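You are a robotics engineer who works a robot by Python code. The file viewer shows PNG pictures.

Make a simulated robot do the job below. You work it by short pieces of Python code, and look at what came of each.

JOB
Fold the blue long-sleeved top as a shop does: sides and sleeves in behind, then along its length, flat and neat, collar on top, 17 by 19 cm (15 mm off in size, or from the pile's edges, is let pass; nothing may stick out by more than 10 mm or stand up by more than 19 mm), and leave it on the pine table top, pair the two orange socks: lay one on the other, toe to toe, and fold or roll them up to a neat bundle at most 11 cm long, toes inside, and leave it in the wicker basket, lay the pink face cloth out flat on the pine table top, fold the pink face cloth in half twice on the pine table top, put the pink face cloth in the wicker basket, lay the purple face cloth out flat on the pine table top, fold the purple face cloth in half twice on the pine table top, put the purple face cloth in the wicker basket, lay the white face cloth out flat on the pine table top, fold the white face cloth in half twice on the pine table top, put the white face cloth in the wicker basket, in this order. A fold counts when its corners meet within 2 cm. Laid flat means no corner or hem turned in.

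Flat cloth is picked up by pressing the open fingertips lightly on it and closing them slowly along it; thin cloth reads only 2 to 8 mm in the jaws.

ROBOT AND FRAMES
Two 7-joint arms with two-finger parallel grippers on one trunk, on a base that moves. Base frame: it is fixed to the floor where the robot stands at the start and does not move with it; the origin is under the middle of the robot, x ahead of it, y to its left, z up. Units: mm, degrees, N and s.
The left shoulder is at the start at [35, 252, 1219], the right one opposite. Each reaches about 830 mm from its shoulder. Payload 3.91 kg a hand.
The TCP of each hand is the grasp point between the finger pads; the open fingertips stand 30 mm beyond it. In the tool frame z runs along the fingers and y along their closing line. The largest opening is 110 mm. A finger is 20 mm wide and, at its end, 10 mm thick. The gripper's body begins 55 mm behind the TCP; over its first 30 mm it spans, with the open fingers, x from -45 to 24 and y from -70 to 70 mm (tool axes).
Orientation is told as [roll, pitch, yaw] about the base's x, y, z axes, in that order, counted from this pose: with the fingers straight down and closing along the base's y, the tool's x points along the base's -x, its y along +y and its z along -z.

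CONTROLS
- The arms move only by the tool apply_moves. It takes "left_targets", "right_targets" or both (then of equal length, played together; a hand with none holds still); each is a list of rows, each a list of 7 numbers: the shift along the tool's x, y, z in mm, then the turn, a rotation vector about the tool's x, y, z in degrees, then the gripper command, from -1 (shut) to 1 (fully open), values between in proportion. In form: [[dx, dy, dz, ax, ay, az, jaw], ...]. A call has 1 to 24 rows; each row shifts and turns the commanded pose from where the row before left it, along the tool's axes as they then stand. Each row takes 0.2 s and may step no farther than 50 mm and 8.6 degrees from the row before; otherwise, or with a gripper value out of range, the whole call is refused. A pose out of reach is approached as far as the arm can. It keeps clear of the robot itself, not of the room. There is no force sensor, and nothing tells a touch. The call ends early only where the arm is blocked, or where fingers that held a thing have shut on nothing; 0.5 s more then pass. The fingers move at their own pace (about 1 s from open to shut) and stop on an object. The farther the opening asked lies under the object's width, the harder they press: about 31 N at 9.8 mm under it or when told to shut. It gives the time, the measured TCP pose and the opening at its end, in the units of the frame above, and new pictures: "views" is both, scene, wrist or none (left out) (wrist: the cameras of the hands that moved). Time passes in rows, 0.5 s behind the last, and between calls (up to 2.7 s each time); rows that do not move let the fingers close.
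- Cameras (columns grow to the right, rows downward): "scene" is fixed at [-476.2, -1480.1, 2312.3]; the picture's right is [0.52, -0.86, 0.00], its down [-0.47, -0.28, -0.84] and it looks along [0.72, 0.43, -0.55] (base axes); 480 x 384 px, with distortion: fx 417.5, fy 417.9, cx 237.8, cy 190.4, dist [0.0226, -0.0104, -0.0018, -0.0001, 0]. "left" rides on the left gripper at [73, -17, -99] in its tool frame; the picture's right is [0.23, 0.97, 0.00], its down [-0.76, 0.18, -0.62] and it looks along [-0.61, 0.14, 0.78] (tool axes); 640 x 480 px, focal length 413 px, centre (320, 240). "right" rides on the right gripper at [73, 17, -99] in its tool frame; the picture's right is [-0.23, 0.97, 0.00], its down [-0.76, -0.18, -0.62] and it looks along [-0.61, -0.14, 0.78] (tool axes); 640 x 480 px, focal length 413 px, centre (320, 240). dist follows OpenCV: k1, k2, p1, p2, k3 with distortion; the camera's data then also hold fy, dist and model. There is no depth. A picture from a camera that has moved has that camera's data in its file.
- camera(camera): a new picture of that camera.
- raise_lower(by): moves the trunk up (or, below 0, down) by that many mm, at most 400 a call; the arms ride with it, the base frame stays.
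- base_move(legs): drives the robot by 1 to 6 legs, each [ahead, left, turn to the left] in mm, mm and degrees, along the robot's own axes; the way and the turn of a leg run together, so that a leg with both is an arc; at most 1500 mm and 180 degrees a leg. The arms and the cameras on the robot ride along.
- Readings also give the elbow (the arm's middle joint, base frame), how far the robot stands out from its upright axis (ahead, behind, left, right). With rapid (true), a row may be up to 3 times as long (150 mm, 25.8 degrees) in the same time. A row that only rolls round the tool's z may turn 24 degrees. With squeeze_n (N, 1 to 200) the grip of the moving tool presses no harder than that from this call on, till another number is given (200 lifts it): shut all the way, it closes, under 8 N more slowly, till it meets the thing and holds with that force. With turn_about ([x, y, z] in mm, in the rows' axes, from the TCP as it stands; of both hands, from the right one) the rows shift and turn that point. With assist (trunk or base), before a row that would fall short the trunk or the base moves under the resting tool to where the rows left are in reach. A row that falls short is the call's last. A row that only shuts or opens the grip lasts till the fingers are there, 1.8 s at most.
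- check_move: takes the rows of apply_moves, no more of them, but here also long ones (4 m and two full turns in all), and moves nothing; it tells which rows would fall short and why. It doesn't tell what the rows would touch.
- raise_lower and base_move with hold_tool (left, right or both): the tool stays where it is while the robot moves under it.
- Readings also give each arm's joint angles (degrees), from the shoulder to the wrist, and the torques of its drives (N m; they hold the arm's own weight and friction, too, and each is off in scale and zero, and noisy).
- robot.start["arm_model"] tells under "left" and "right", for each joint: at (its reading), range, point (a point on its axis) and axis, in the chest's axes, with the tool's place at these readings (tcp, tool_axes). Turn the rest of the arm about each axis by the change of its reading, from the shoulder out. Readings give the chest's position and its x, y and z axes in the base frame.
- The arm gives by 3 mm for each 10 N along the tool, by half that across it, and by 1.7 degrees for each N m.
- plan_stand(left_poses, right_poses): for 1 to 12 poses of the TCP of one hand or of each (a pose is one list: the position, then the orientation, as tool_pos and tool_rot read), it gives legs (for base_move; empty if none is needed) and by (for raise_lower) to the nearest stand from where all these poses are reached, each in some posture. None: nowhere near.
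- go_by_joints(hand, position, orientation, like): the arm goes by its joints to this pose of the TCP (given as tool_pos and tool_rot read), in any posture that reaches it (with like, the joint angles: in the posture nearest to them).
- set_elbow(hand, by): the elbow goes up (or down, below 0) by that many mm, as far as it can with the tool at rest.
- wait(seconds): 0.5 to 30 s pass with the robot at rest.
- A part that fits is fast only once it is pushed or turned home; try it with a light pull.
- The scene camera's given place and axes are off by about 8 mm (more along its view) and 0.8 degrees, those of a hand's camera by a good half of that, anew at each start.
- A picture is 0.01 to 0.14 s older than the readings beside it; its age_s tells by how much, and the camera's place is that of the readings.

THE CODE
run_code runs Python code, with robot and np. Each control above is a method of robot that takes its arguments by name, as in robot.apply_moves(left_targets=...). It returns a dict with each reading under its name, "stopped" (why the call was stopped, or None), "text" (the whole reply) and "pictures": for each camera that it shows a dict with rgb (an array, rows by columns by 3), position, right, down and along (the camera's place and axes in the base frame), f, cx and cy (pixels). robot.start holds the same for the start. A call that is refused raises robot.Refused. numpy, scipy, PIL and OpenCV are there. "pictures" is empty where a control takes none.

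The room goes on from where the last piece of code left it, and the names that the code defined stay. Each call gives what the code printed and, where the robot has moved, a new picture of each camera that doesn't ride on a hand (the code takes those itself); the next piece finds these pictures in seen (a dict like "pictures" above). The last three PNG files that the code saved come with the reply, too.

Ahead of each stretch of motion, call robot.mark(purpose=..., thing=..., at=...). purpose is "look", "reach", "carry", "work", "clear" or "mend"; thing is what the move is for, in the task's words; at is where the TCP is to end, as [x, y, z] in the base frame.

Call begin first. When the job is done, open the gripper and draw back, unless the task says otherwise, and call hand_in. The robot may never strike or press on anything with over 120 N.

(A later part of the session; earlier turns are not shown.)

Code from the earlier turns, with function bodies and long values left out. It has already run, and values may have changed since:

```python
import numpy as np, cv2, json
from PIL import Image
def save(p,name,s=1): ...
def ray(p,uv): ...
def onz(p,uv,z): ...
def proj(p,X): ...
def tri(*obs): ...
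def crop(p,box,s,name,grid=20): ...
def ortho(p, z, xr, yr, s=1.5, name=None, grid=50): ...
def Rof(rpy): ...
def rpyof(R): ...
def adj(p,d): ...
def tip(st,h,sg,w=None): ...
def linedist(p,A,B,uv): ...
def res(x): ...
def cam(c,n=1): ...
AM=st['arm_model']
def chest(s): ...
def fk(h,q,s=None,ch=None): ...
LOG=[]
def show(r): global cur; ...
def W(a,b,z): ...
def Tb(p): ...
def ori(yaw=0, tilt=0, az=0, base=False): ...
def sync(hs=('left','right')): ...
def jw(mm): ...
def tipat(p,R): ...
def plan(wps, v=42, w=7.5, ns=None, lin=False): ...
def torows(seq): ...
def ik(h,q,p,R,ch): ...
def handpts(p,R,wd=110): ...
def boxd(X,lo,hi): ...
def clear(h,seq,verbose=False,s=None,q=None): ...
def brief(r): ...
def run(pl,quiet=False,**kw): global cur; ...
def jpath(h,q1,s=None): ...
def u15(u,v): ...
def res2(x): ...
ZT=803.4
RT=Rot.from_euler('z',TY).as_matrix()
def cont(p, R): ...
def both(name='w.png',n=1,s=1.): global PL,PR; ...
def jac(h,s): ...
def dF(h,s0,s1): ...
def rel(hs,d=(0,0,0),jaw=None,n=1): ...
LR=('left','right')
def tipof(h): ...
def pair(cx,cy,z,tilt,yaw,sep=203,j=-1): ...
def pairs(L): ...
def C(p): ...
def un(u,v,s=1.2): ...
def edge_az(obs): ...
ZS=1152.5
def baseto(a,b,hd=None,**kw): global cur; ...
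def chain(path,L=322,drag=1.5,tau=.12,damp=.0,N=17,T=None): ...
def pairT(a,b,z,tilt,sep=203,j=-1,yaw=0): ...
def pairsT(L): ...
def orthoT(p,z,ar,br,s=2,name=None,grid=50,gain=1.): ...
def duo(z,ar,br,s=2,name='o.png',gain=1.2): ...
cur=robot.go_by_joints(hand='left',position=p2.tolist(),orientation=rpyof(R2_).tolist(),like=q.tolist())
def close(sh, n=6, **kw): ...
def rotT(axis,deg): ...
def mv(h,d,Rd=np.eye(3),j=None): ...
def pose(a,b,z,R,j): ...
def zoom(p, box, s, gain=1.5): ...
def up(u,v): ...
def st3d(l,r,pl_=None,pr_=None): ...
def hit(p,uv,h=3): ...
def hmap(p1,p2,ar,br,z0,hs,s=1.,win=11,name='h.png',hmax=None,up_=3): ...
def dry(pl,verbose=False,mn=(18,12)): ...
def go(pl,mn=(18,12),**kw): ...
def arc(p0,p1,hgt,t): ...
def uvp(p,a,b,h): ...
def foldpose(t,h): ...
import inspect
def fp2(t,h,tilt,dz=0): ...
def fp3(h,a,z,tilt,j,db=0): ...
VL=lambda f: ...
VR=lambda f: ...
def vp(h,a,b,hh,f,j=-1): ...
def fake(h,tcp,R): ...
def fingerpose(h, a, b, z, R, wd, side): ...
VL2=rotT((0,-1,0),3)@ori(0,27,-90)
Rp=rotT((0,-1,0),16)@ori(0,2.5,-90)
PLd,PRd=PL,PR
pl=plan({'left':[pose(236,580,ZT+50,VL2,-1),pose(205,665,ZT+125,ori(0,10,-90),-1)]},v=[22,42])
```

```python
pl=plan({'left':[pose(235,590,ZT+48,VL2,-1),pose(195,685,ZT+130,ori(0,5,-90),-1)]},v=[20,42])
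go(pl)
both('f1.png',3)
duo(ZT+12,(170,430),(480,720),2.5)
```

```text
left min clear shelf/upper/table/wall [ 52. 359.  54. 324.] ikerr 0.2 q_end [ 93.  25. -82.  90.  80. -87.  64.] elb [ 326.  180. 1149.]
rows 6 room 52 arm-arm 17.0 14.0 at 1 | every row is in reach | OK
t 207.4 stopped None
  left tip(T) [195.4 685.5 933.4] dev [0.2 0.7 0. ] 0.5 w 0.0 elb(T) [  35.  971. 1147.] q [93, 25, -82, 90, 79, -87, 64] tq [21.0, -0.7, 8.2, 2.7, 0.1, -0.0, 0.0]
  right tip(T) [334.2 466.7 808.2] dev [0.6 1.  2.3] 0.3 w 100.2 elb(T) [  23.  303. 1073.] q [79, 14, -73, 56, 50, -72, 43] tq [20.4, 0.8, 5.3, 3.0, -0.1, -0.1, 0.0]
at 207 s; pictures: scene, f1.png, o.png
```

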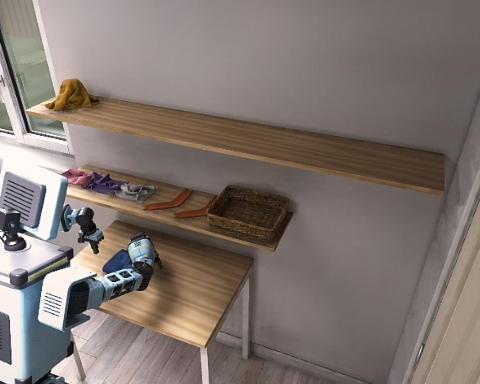

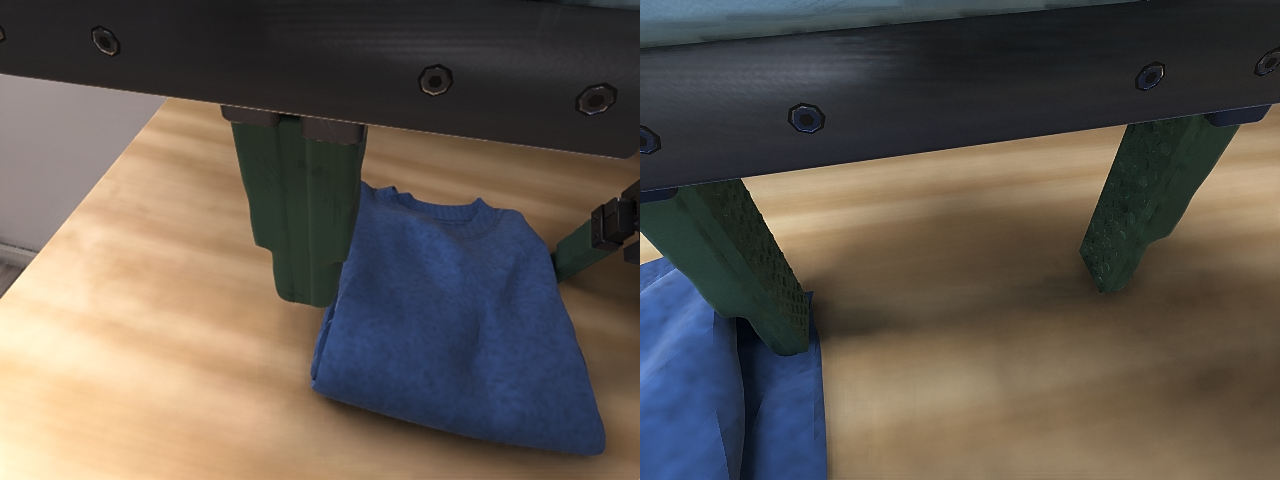

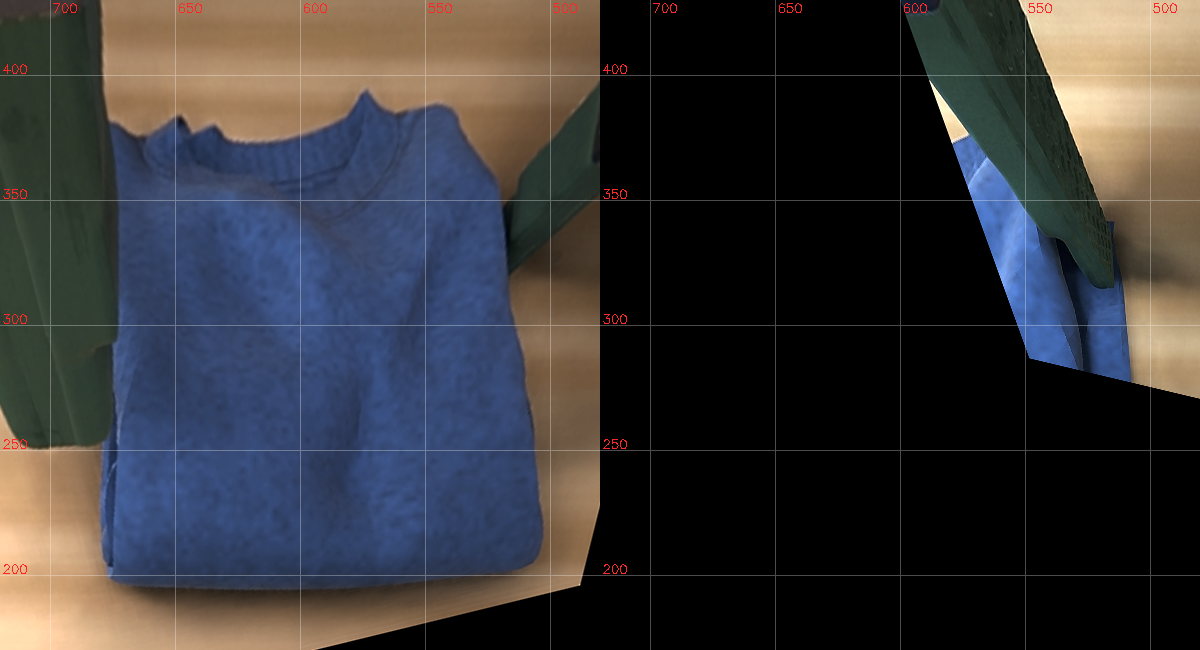

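```python
pl=plan({'left':[vp('left',300,665,75,16),vp('left',356,650,32,18),vp('left',359,649,7,18)]},v=[36,28,12])
robot.mark(purpose="mend",thing="blue long-sleeved top",at=[float(x) for x in pl['left'][-1][0]])
go(pl)
both('f0.png',2)
```

```text
left min clear shelf/upper/table/wall [ 35. 359.  53. 217.] ikerr 0.1 q_end [ 82.   7. -77.  42.  75. -52.  27.] elb [ 340.   82. 1084.]
rows 8 room 35 arm-arm 99.0 76.0 at 7 | every row is in reach | OK
t 209.5 stopped None
  left tip(T) [359.2 649.7 813. ] dev [0.2 0.8 2.6] 0.1 w 0.0 elb(T) [  34.  869. 1085.] q [81, 7, -77, 42, 75, -52, 27] tq [20.1, -1.9, 3.9, 2.8, -0.1, 0.3, 0.0]
  right tip(T) [334.1 466.7 808.2] dev [0.5 1.  2.3] 0.3 w 100.2 elb(T) [  23.  304. 1074.] q [79, 14, -73, 55, 50, -72, 43] tq [19.6, 0.1, 4.8, 3.0, -0.2, 0.0, -0.0]
at 210 s; pictures: scene, f0.png
```

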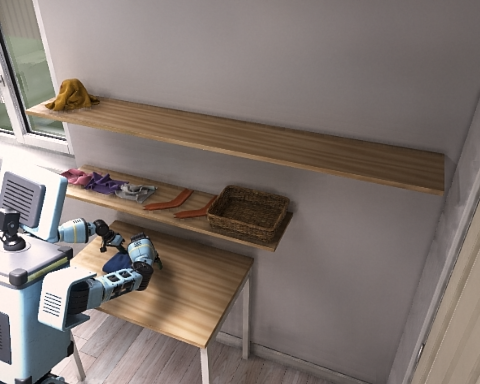

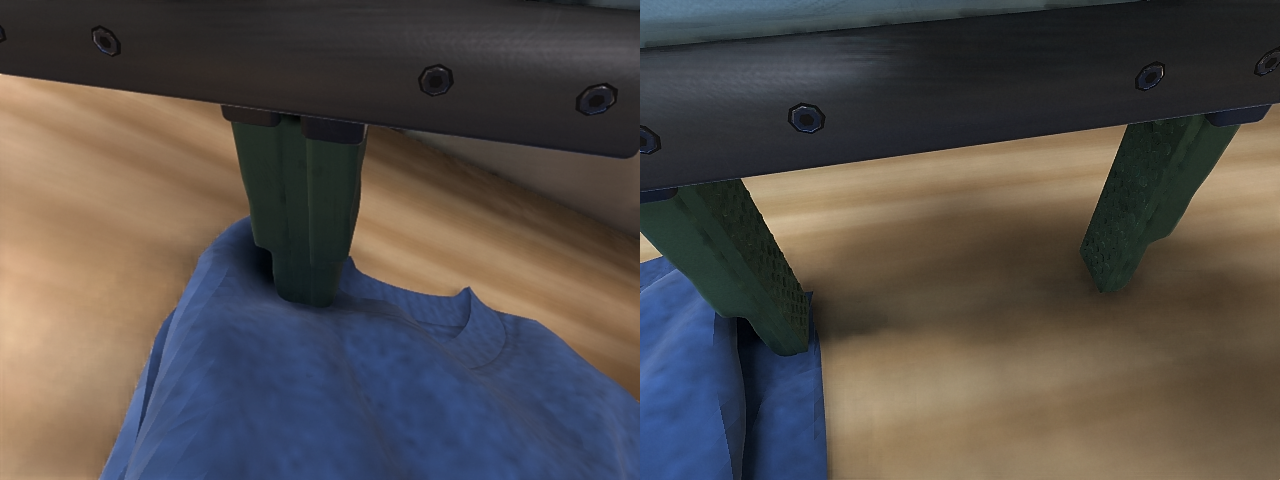

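```python
run(plan({'right':[mv('right',(0,10,0.8))]},ns=[2]))
both('f0.png',2)
pl=plan({'right':[mv('right',(0,-1,10)),mv('right',(0,-5,28)),mv('right',(15,8,45))]},ns=[1,1,2])
go(pl)
both('f1.png',2)
duo(ZT+12,(170,430),(480,720),2.5)
```

```text
t 210.3 stopped None
  left tip(T) [359.2 649.6 812.9] dev [0.2 0.7 2.5] 0.1 w 0.0 elb(T) [  34.  869. 1085.] q [81, 7, -77, 42, 75, -52, 27] tq [20.4, -1.5, 3.7, 3.0, -0.0, 0.2, 0.1]
  right tip(T) [333.7 476.1 808.1] dev [0.1 0.5 1.4] 0.4 w 100.2 elb(T) [  25.  311. 1074.] q [79, 12, -73, 54, 50, -72, 43] tq [20.1, -1.0, 4.7, 2.9, -0.1, 0.0, -0.1]
right min clear shelf/upper/table/wall [ 22. 427.  75. 233.] ikerr 0.2 q_end [ 83.  11. -72.  53.  51. -76.  42.] elb [ 421. -461. 1096.]
rows 4 room 22 arm-arm 67.0 59.0 at 4 | every row is in reach | OK
t 211.5 stopped None
  left tip(T) [359.7 649.7 812.9] dev [0.6 0.8 2.5] 0.1 w 0.0 elb(T) [  34.  869. 1085.] q [81, 7, -77, 42, 75, -52, 27] tq [20.4, -1.4, 4.0, 2.9, -0.1, 0.2, 0.0]
  right tip(T) [348.1 484.3 851.7] dev [-0.5  0.8  0. ] 0.3 w 100.5 elb(T) [  35.  320. 1095.] q [83, 11, -71, 53, 51, -76, 42] tq [23.2, 0.0, 6.7, 3.7, -0.3, 0.3, -0.1]
at 212 s; pictures: scene, f0.png, f1.png, o.png
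```

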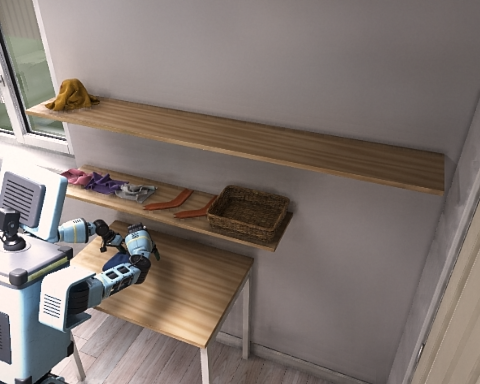

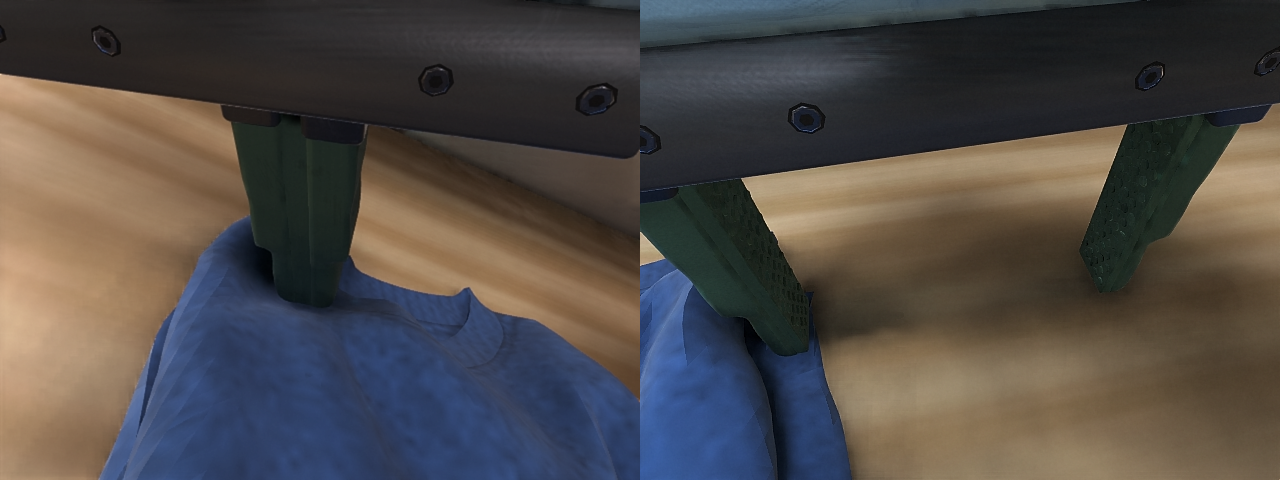

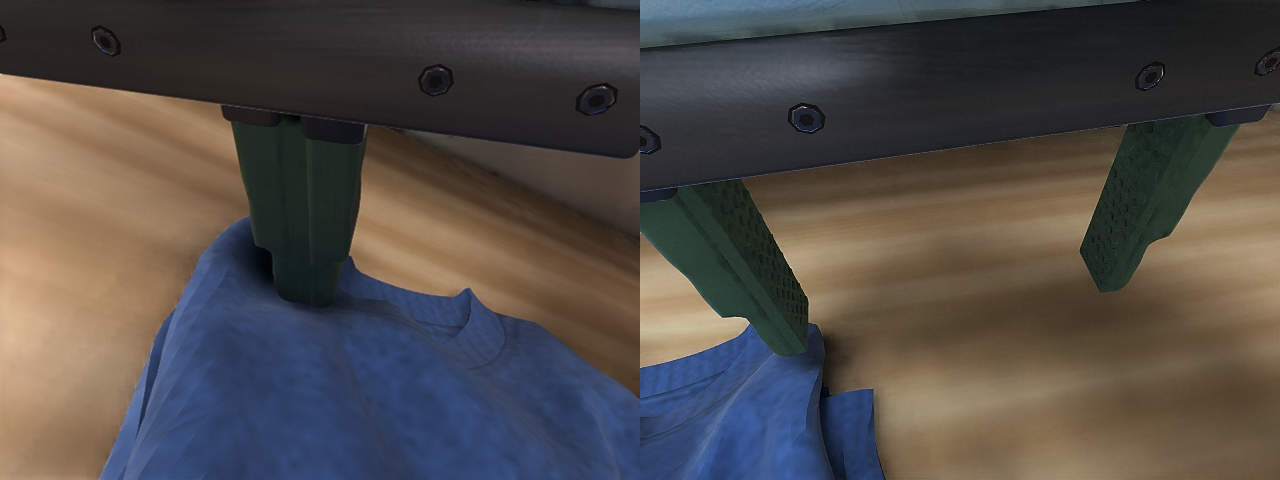

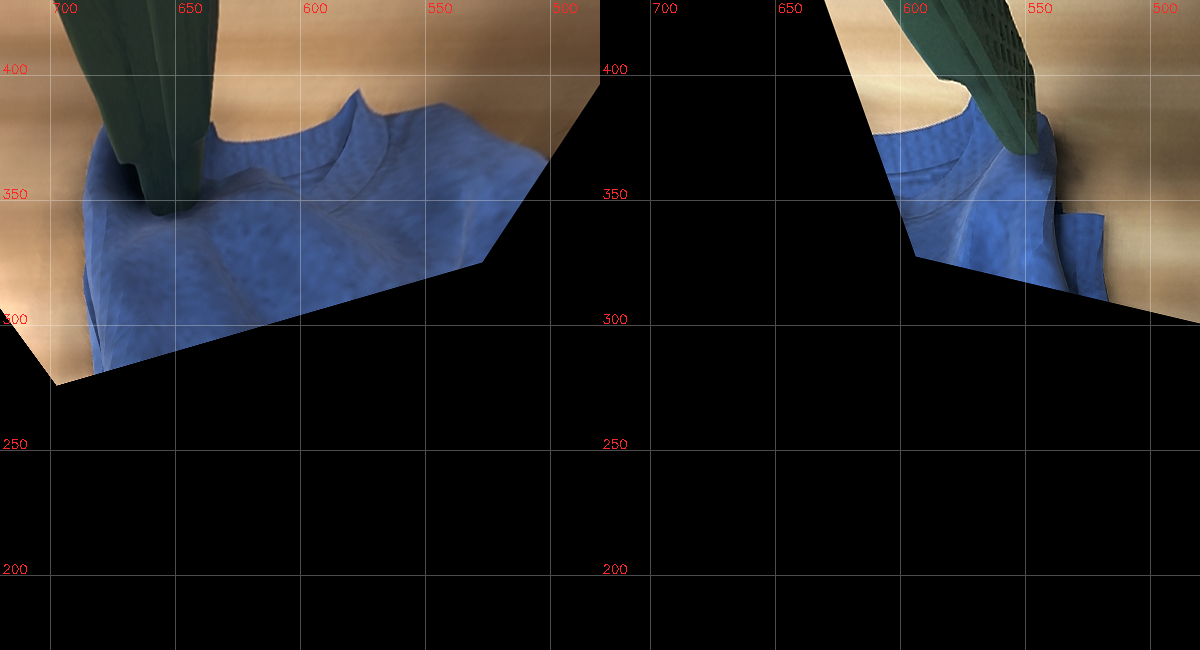

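```python
Rp2=rotT((0,-1,0),19)@ori(0,3,-90)
pl=plan({'right':[fingerpose('right',360,550,ZT+28,Rp2,100,1),fingerpose('right',361,551,ZT-0.3,Rp2,100,1)]},v=[20,12])
go(pl)
both('f0.png',2)
```

```text
right min clear shelf/upper/table/wall [ 22. 428.  75. 217.] ikerr 0.0 q_end [ 81.   3. -73.  38.  48. -66.  38.] elb [ 412. -418. 1086.]
rows 4 room 32 arm-arm 59.0 41.0 at 4 | every row is in reach | OK
t 212.9 stopped None
  left tip(T) [359.5 649.6 812.9] dev [0.4 0.6 2.5] 0.2 w 0.0 elb(T) [  34.  869. 1085.] q [81, 7, -77, 41, 75, -52, 27] tq [20.3, -1.4, 3.6, 3.3, -0.0, 0.0, 0.1]
  right tip(T) [369.3 497.1 811.4] dev [0.  0.7 2.4] 0.5 w 100.2 elb(T) [  33.  363. 1086.] q [81, 3, -72, 38, 48, -66, 38] tq [19.3, -0.1, 3.8, 3.1, -0.2, -0.2, -0.1]
at 213 s; pictures: scene, f0.png
```

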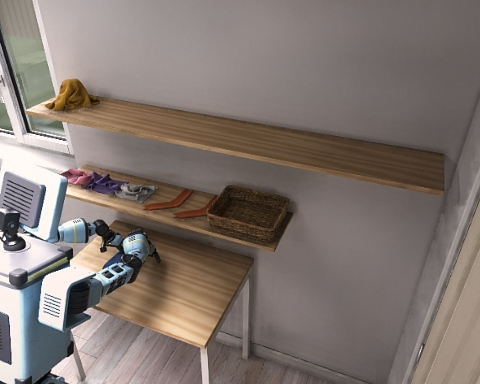

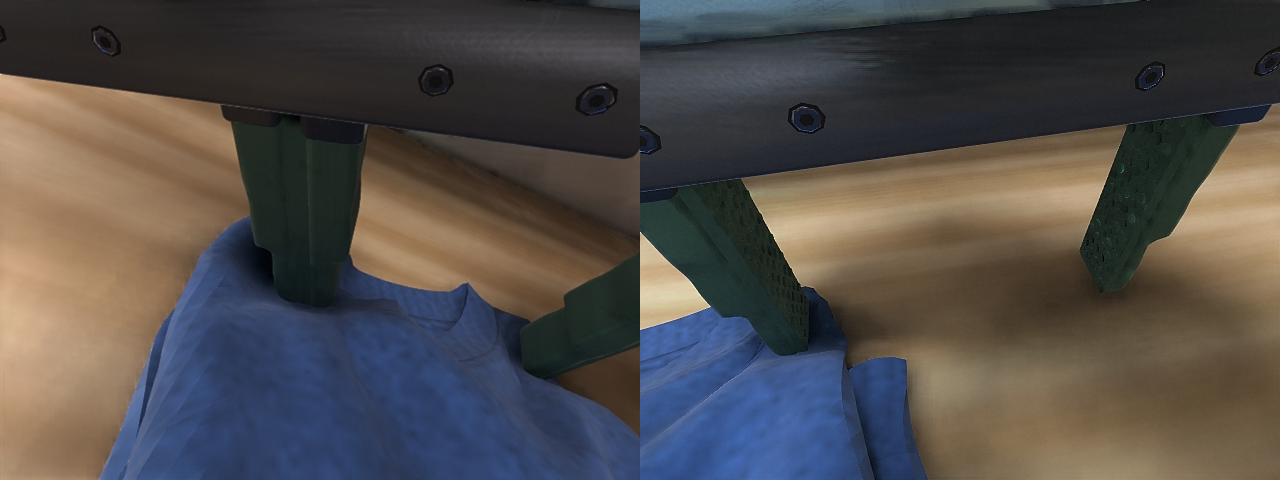

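```python
run(plan({'right':[mv('right',(-1,-14,1))],'left':[mv('left',(0,-5,1))]},ns=[3]))
both('f0.png',2)
pl=plan({'right':[mv('right',(-2,-1,28),rotT((0,-1,0),3)),pose(290,485,ZT+75,rotT((0,-1,0),18)@ori(0),jw(50)),pose(175,505,940,ori(0,3,0),-1)],
         'left':[mv('left',(-2,1,28),rotT((0,-1,0),3)),vp('left',290,665,78,18),pose(175,695,940,ori(0,3,0),-1)]},v=[20,40,42])
robot.mark(purpose="clear",thing="blue long-sleeved top",at=[float(x) for x in pl['left'][-1][0]])
go(pl)
both('f1.png',4)
duo(ZT+12,(170,430),(480,720),2.5)
H,Q=hmap(PL,PR,(170,430),(480,720),ZT,list(np.arange(-2,62,1.)))
```

```text
t 214.0 stopped None
  left tip(T) [360.2 644.7 813.3] dev [1.1 0.7 1.9] 0.2 w 0.0 elb(T) [  34.  864. 1086.] q [82, 6, -77, 41, 75, -52, 27] tq [20.9, -2.0, 3.9, 4.0, 0.1, 0.2, 0.1]
  right tip(T) [368.4 483.1 811.5] dev [0.2 0.8 1.5] 0.5 w 100.5 elb(T) [  32.  348. 1083.] q [80, 6, -71, 42, 48, -67, 38] tq [21.3, 0.3, 4.2, 3.0, -0.5, -0.2, -0.1]
left min clear shelf/upper/table/wall [ 44. 361.  54. 217.] ikerr 0.2 q_end [ 93.  26. -83.  97.  75. -92.  70.] elb [ 323.  186. 1151.]
right min clear shelf/upper/table/wall [ 35. 361.  76. 218.] ikerr 0.2 q_end [  80.   24.  -66.   98.   65. -103.   65.] elb [ 412. -541. 1093.]
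rows 7 room 35 arm-arm 50.0 50.0 at 7 | every row is in reach | OK
t 216.6 stopped None
  left tip(T) [175.4 695.  939.7] dev [ 0.4  0.1 -0.3] 0.2 w 0.0 elb(T) [  34.  976. 1154.] q [94, 26, -84, 97, 76, -91, 71] tq [20.6, -1.2, 8.1, 2.4, 0.0, -0.1, 0.2]
  right tip(T) [175.3 505.2 940.6] dev [0.3 0.2 0.6] 0.2 w 0.0 elb(T) [  16.  241. 1096.] q [81, 24, -67, 98, 66, -103, 66] tq [19.6, 0.1, 7.4, 3.3, -0.0, 0.0, 0.0]
at 217 s; pictures: scene, f1.png, o.png, h.png
```

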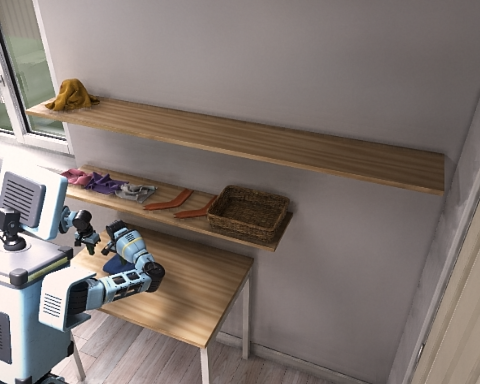

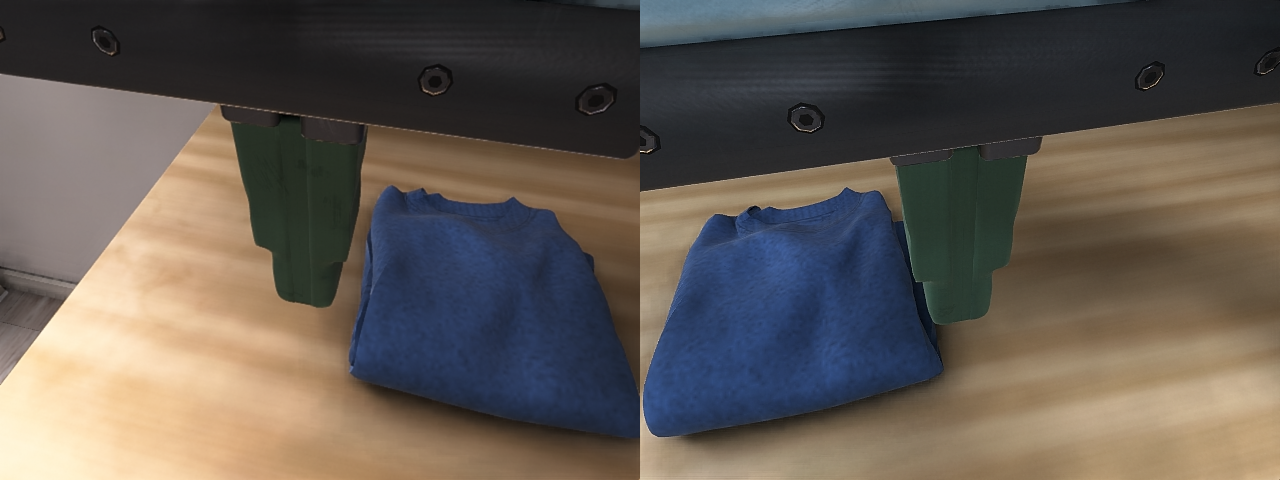

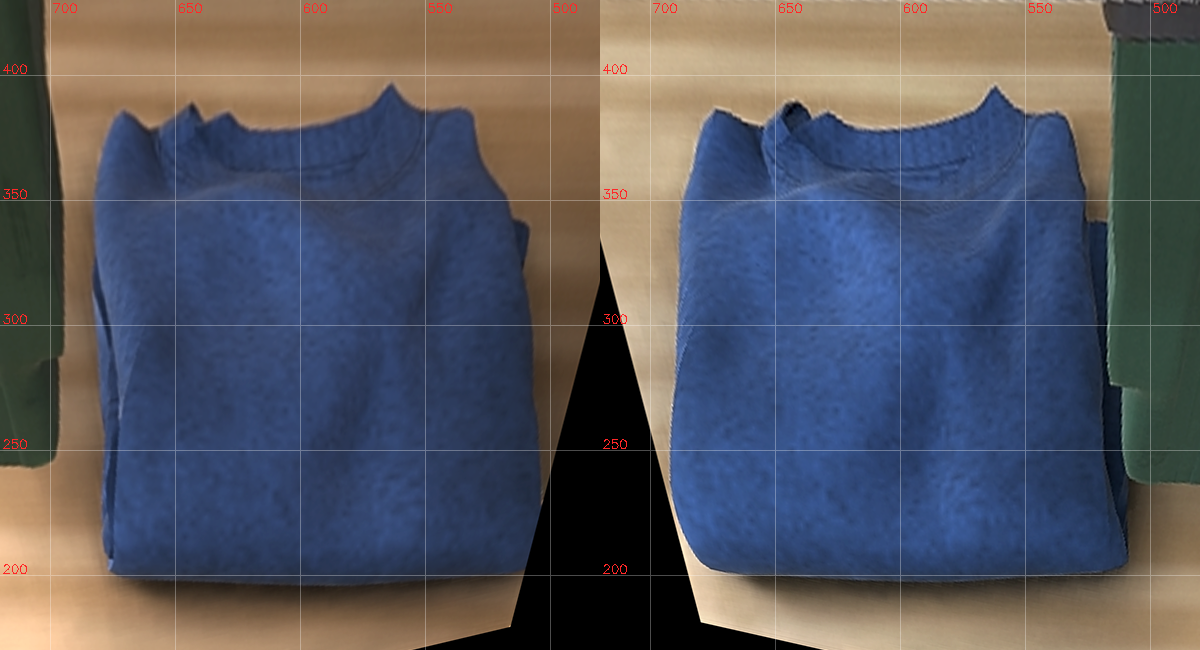

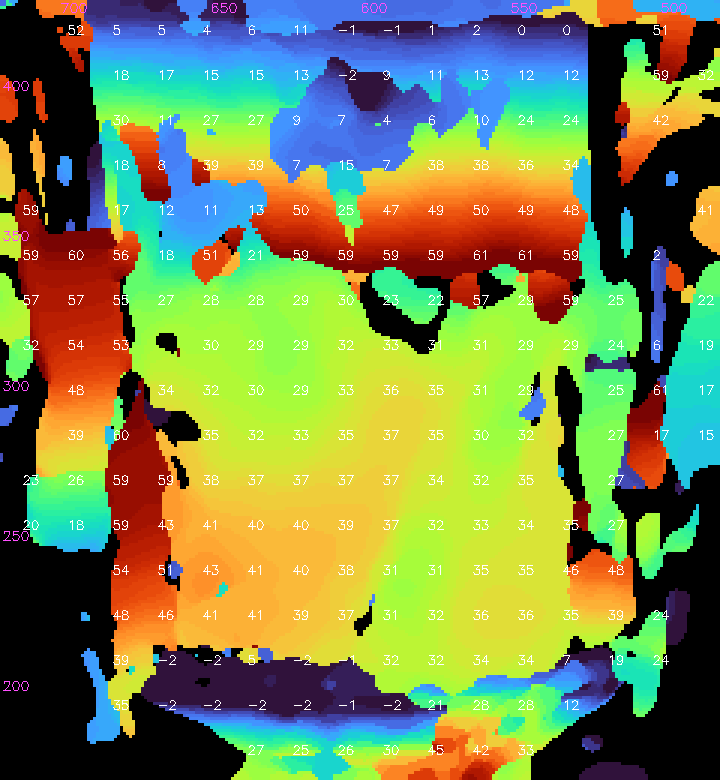

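```python
S=cam('scene',8)
crop(S,(130,170,310,260),6,'s.png')
S['cam']='scene'
orthoT(S,ZS+3,(290,620),(-220,720),1.2,'o.png',gain=1.3)
for h in LR: print(h,AM[h]['range'])
print(cur['text'])
```

```text
left [[-66.0, 170.0], [-23.0, 147.0], [-147.0, 147.0], [2.0, 144.0], [-164.0, 164.0], [-115.0, 115.0], [-172.0, 172.0]]
right [[-66.0, 170.0], [-23.0, 147.0], [-147.0, 147.0], [2.0, 144.0], [-164.0, 164.0], [-115.0, 115.0], [-172.0, 172.0]]
t: 216.6
left_tool_pos: [503.3, -70.0, 969.7]
left_tool_rot: [-0.1, -3.1, 8.6]
left_gripper_width: 0.0
left_joint angles: [93.8, 25.8, -83.8, 97.2, 75.9, -90.9, 70.8]
left_joint torques: [20.56, -1.21, 8.14, 2.45, 0.03, -0.12, 0.17]
left_elbow: [323.9, 187.0, 1154.0]
right_tool_pos: [531.0, -257.8, 970.6]
right_tool_rot: [0.0, -3.1, 8.2]
right_gripper_width: 0.0
right_joint angles: [81.2, 24.3, -67.1, 98.0, 65.5, -102.8, 65.7]
right_joint torques: [19.61, 0.13, 7.41, 3.3, -0.05, 0.03, 0.03]
right_elbow: [413.9, -542.1, 1096.2]
left joints allow a turn about the tool's z of: [240.0, -100.0]
right joints allow a turn about the tool's z of: [110.0, -240.0]
trunk travel left (down, up): [-474.0, 41.0]
robot x, y, heading: [37.8, -227.3, 8.3]
stands out: [520.0, 280.0, 440.0, 440.0]
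chest position: [55.9, -226.0, 1225.5]
chest axes: [[0.9492, 0.1384, -0.2826], [-0.1443, 0.9895, 0.0], [0.2796, 0.0408, 0.9593]]
at 217 s; pictures: s.png, o.png
```

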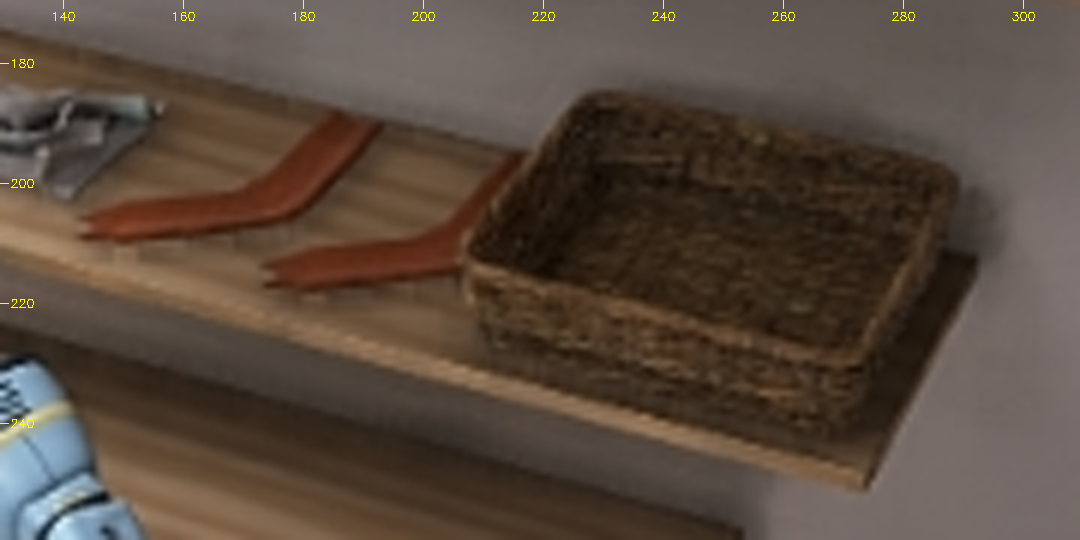

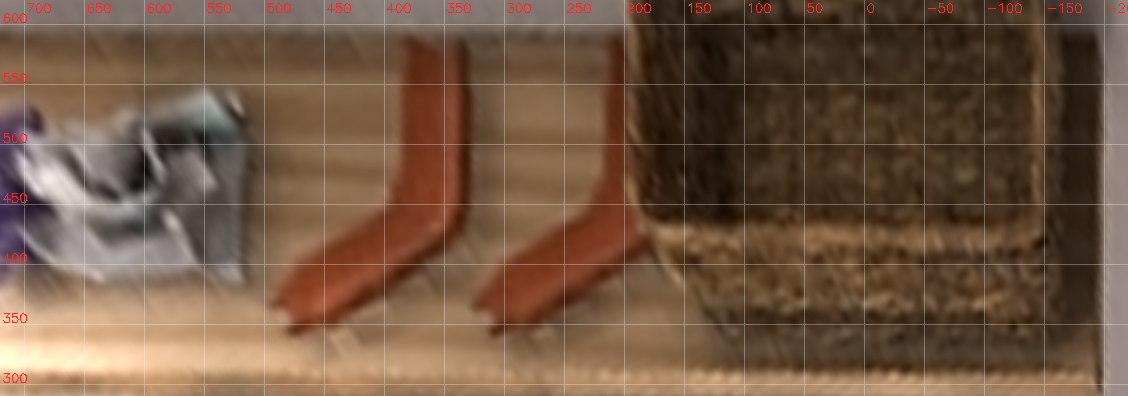

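```python
def P6(ps): return [float(x) for x in ps[0]]+[float(x) for x in rpyof(ps[1])]
def standT(r):
    x,y,t=cur['robot x, y, heading']
    for l in r.get('legs') or []:
        c,s=np.cos(np.radians(t)),np.sin(np.radians(t));x+=c*l[0]-s*l[1];y+=s*l[0]+c*l[1];t+=l[2]
    return Tb(np.array([x,y,0]))[:2].round(),round(t,1),r.get('by')
for a_,tl in ((480,30),(570,35),(570,20),(570,0)):
    r=robot.plan_stand(right_poses=[P6(pose(a_,205,ZS,ori(0,tl,0),0))])
    print(a_,tl,r['text'],standT(r))
crop(S,(0,160,220,384),4,'s.png')
print(sorted(set(l['stands out'][0] for l in LOG if isinstance(l,dict) and 'stands out' in l))[:5] if len(LOG) else None)
```

```text
480 30 legs: [[150.0, -75.0, 0.0]]
by: 0.0 (array([-160.,  532.]), 8.3, 0.0)
570 35 legs: [[225.0, -75.0, 0.0]]
by: 0.0 (array([-85., 532.]), 8.3, 0.0)
570 20 legs: [[300.0, -75.0, 0.0]]
by: 0.0 (array([-10., 532.]), 8.3, 0.0)
570 0 legs: [[225.0, -150.0, 0.0], [0.0, 0.0, 30.0]]
by: 0.0 (array([-85., 457.]), 38.3, 0.0)
None
at 217 s; pictures: scene, s.png
```

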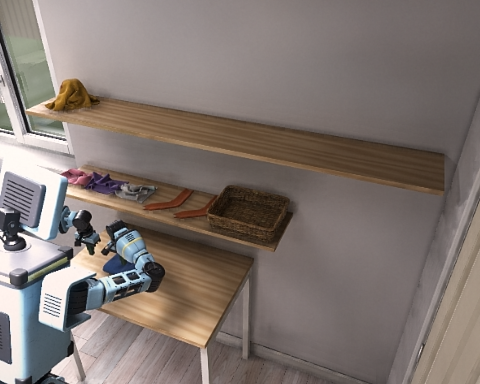

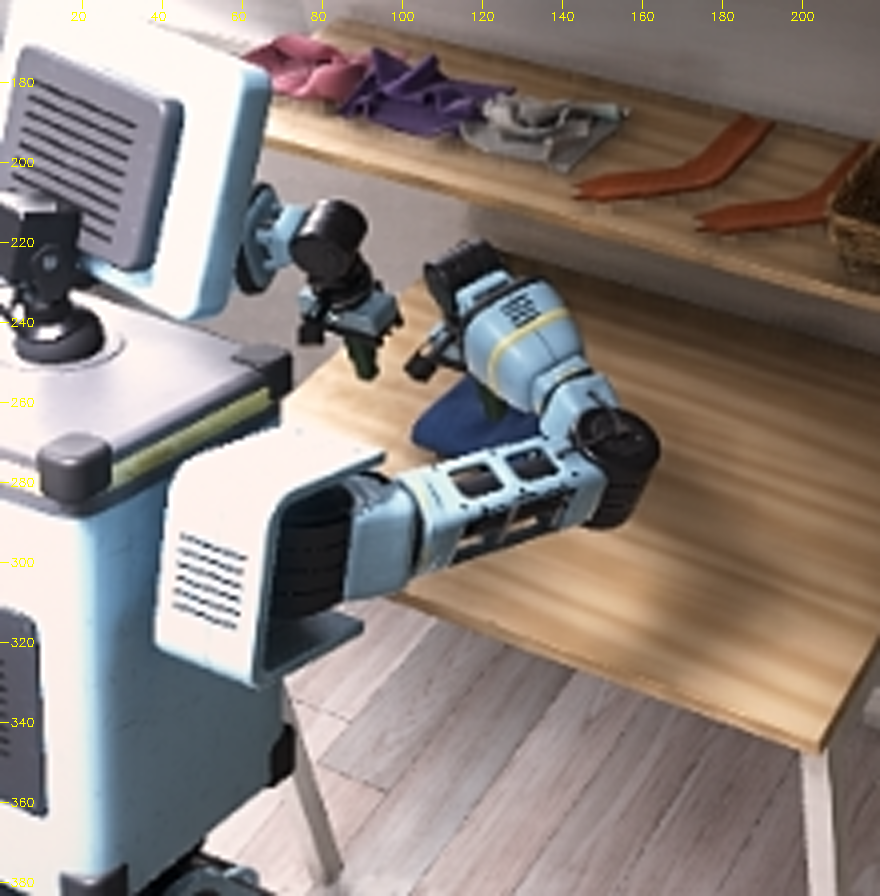

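```python
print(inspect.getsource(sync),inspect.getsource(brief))
robot.mark(purpose="reach",thing="orange socks",at=[float(x) for x in pose(250,520,1260,ori(0,25,0),0)[0]])
cur=robot.raise_lower(by=38);sync();brief(cur);print(Tb(np.array(cur['chest position'])),cur['chest axes'],cur['stands out'])
pl=plan({'left':[pose(200,700,1120,ori(0,20,0),jw(20)),pose(250,705,1265,ori(0,25,0),jw(34))],'right':[pose(200,500,1120,ori(0,20,0),jw(20)),pose(250,495,1265,ori(0,25,0),jw(34))]})
dry(pl,verbose=False)
```

```text
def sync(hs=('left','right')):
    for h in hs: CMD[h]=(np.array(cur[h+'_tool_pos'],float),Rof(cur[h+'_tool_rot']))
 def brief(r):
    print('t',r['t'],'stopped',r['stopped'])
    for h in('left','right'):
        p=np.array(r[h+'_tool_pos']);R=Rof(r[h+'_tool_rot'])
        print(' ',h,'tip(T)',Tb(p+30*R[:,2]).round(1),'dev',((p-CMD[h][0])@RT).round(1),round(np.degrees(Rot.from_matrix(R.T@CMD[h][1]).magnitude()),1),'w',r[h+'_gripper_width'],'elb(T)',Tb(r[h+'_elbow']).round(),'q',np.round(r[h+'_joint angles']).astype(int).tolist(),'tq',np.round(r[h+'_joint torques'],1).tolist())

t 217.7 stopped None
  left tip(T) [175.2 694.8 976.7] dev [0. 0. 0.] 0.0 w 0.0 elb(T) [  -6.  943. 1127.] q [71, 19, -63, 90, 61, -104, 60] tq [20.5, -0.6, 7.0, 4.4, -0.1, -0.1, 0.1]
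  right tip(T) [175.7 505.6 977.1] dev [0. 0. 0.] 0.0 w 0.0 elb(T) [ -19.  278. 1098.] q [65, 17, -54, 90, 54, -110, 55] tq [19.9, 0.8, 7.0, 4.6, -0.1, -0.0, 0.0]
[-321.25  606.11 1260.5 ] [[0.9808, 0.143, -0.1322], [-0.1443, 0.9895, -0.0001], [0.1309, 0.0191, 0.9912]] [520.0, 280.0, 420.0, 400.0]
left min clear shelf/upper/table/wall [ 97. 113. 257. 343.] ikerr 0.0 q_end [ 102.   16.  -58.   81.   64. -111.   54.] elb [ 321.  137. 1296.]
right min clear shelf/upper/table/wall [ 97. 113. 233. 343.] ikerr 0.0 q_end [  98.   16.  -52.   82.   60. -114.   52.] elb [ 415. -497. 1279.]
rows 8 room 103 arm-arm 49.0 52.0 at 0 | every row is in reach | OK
at 218 s; pictures: scene
```

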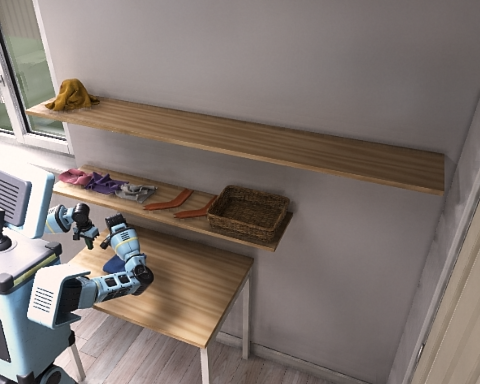

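```python
pl=plan({'left':[pose(200,700,1120,ori(0,22,0),jw(20)),pose(255,705,1255,ori(0,28,0),jw(34))],'right':[pose(200,500,1120,ori(0,22,0),jw(20)),pose(255,495,1255,ori(0,28,0),jw(34))]})
go(pl)
both('f1.png',4);PLs,PRs=PL,PR
duo(ZS+5,(290,620),(280,950),1.0)
```

```text
left min clear shelf/upper/table/wall [ 93. 126. 257. 338.] ikerr 0.0 q_end [  99.   17.  -57.   84.   61. -109.   55.] elb [ 321.  142. 1283.]
right min clear shelf/upper/table/wall [ 93. 126. 233. 338.] ikerr 0.0 q_end [  95.   16.  -51.   85.   55. -113.   51.] elb [ 416. -498. 1262.]
rows 7 room 105 arm-arm 49.0 52.0 at 0 | every row is in reach | OK
t 220.1 stopped None
  left tip(T) [ 254.3  705.4 1255.2] dev [-0.7  0.5  0.2] 0.2 w 33.9 elb(T) [  15.  948. 1316.] q [106, 21, -68, 84, 70, -102, 58] tq [21.0, -0.2, 7.5, 1.1, -0.4, 0.2, 0.1]
  right tip(T) [ 254.5  494.2 1255.7] dev [-0.4 -0.9  0.7] 0.4 w 34.2 elb(T) [  11.  254. 1317.] q [106, 22, -68, 85, 71, -102, 58] tq [22.0, 1.0, 8.0, 0.4, -0.4, 0.2, -0.0]
at 220 s; pictures: scene, f1.png, o.png
```

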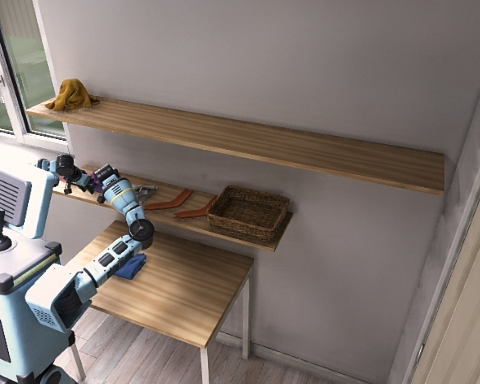

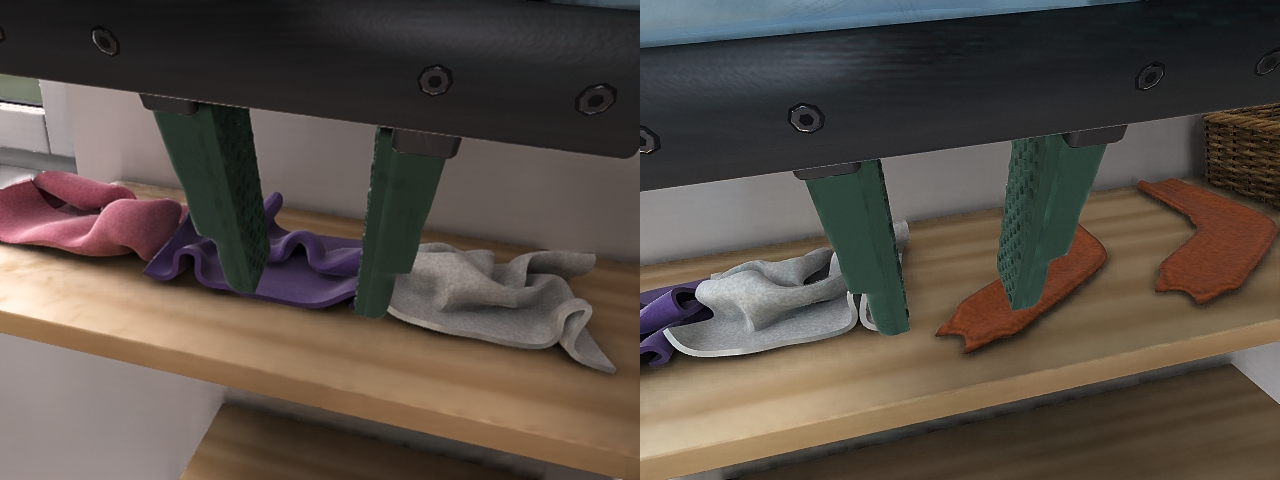

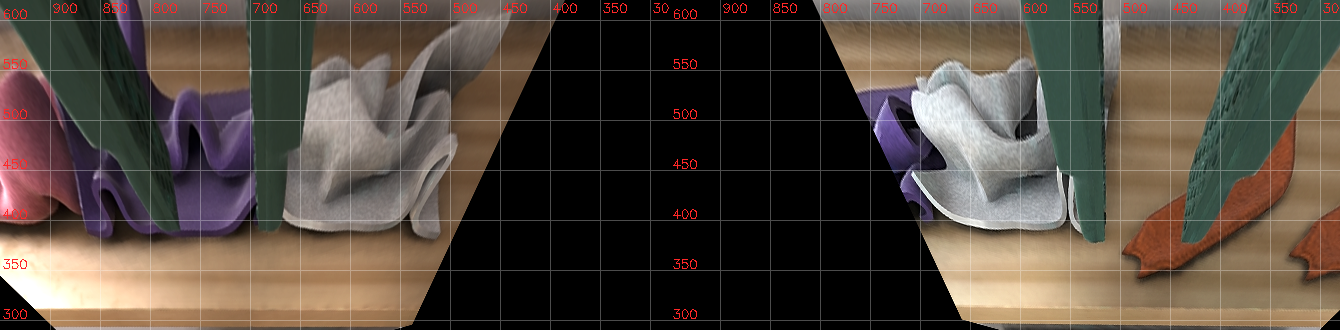

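```python
robot.mark(purpose="reach",thing="orange socks",at=[float(x) for x in pose(255,290,1255,ori(0,28,0),0)[0]])
t0=cur['t']
baseto(-310,400)
both('f1.png',4)
duo(ZS+4,(290,620),(100,560),1.6)
S=cam('scene',8);S['cam']='scene';crop(S,(0,224,240,384),4,'s.png')
```

```text
leg [   0. -208.    0.] base(T) [-307.  401.    0.] 8.3 [570.0, 280.0, 420.0, 420.0]
t 222.7 stopped None
  left tip(T) [ 254.4  500.6 1255.4] dev [0. 0. 0.] 0.0 w 33.9 elb(T) [  15.  742. 1316.] q [106, 21, -68, 84, 70, -102, 58] tq [20.9, -0.7, 7.4, 1.2, -0.4, 0.3, 0.1]
  right tip(T) [ 254.   289.1 1256.3] dev [0. 0. 0.] 0.0 w 34.2 elb(T) [  11.   47. 1317.] q [106, 22, -68, 85, 71, -102, 58] tq [21.0, 1.4, 8.0, -0.3, -0.4, 0.1, 0.1]
at 223 s; pictures: scene, f1.png, o.png, s.png
```

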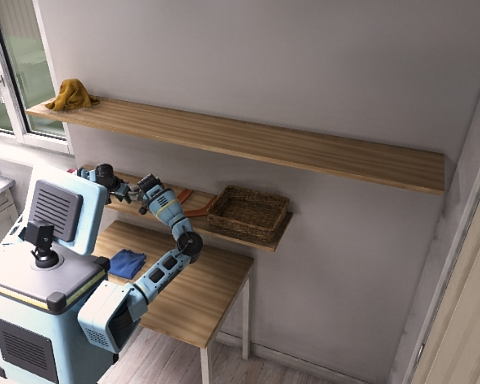

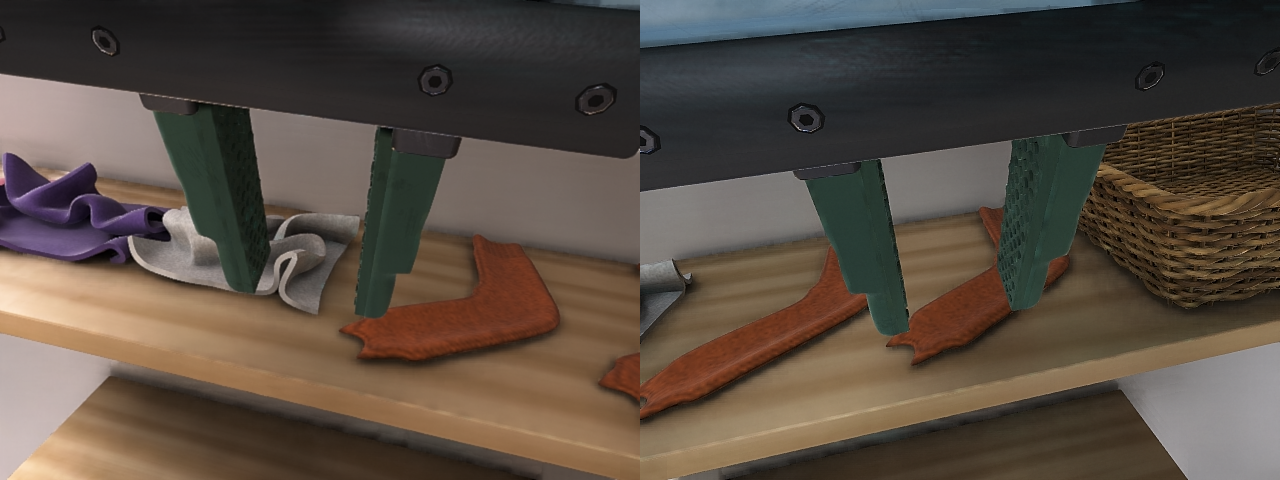

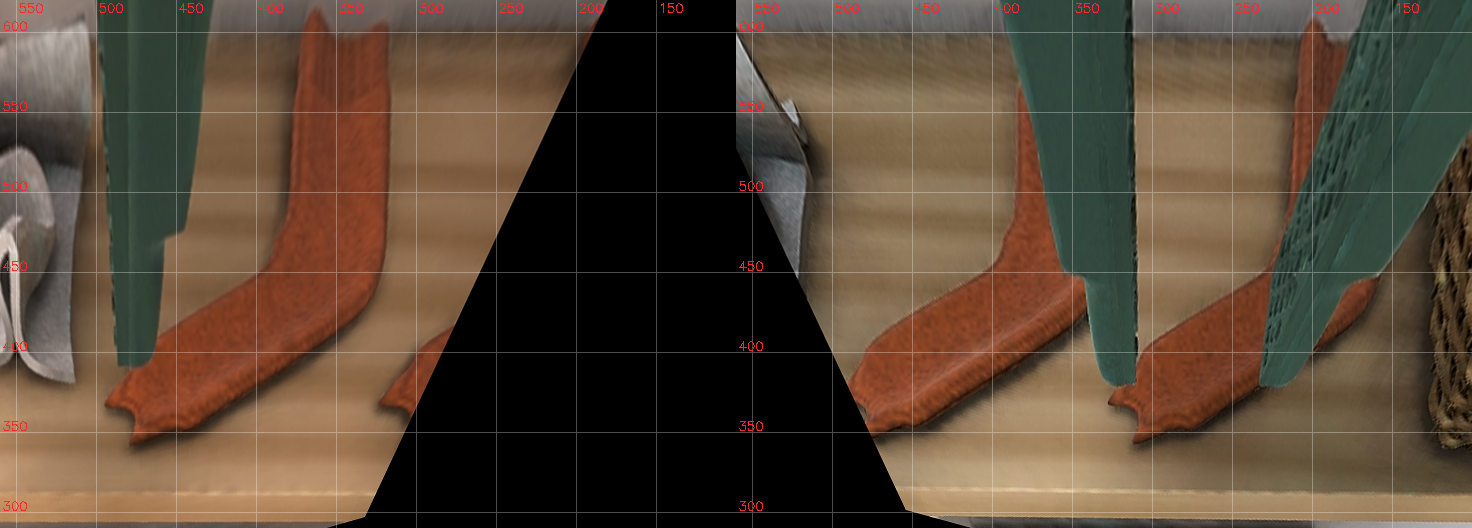

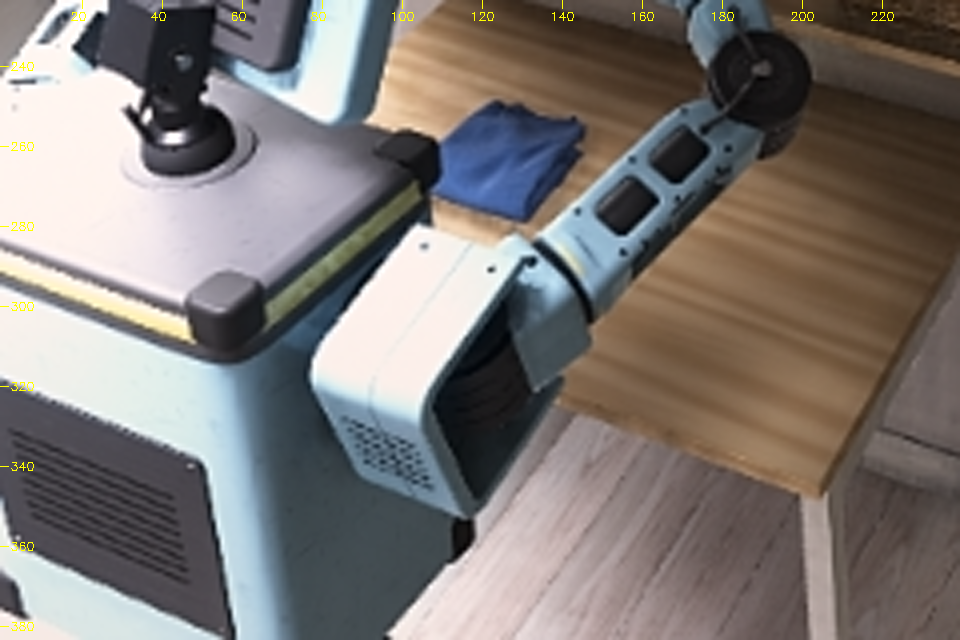

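```python
def onb(p,uv,b):
    q=C(p);v=ray(q,uv)[0]@RT;o=Tb(np.array(q['position']));return (o+v*(b-o[1])/v[1]).round()
for b in (241,271,301):print('chest corner now',onb(S,(117,358),b),'top',onb(S,(109,264),b))
for b in (460,508,558,608):print('link earlier',onb(S,(64,382),b),onb(S,(52,373),b),'chest corner',onb(S,(72,348),b))
print('toe pts',st3d((339,331),(-1,398)) if 0 else '',st3d((599,384),(246,346)),st3d((359,358),(1,419)))
Image.fromarray(np.hstack([zoom(PL,(320,220,640,420),3),zoom(PR,(0,220,320,420),3)])).save('z.png')
H,Q=hmap(PL,PR,(300,480),(280,520),ZS,list(np.arange(-6,30,.5)))
```

```text
chest corner now [-252.  241.  913.] top [-189.  241. 1340.]
chest corner now [-224.  271.  861.] top [-159.  271. 1304.]
chest corner now [-196.  301.  808.] top [-128.  301. 1267.]
link earlier [-340.  460.  758.] [-372.  460.  862.] chest corner [-259.  460.  871.]
link earlier [-309.  508.  684.] [-342.  508.  794.] chest corner [-224.  508.  803.]
link earlier [-276.  558.  608.] [-311.  558.  722.] chest corner [-188.  558.  732.]
link earlier [-244.  608.  532.] [-280.  608.  651.] chest corner [-151.  608.  661.]
toe pts  (array([362.2, 326.9, 357.3]), 0.1) (array([349.8, 477.6, 348.8]), 1.4)
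at 223 s; pictures: z.png, h.png
```

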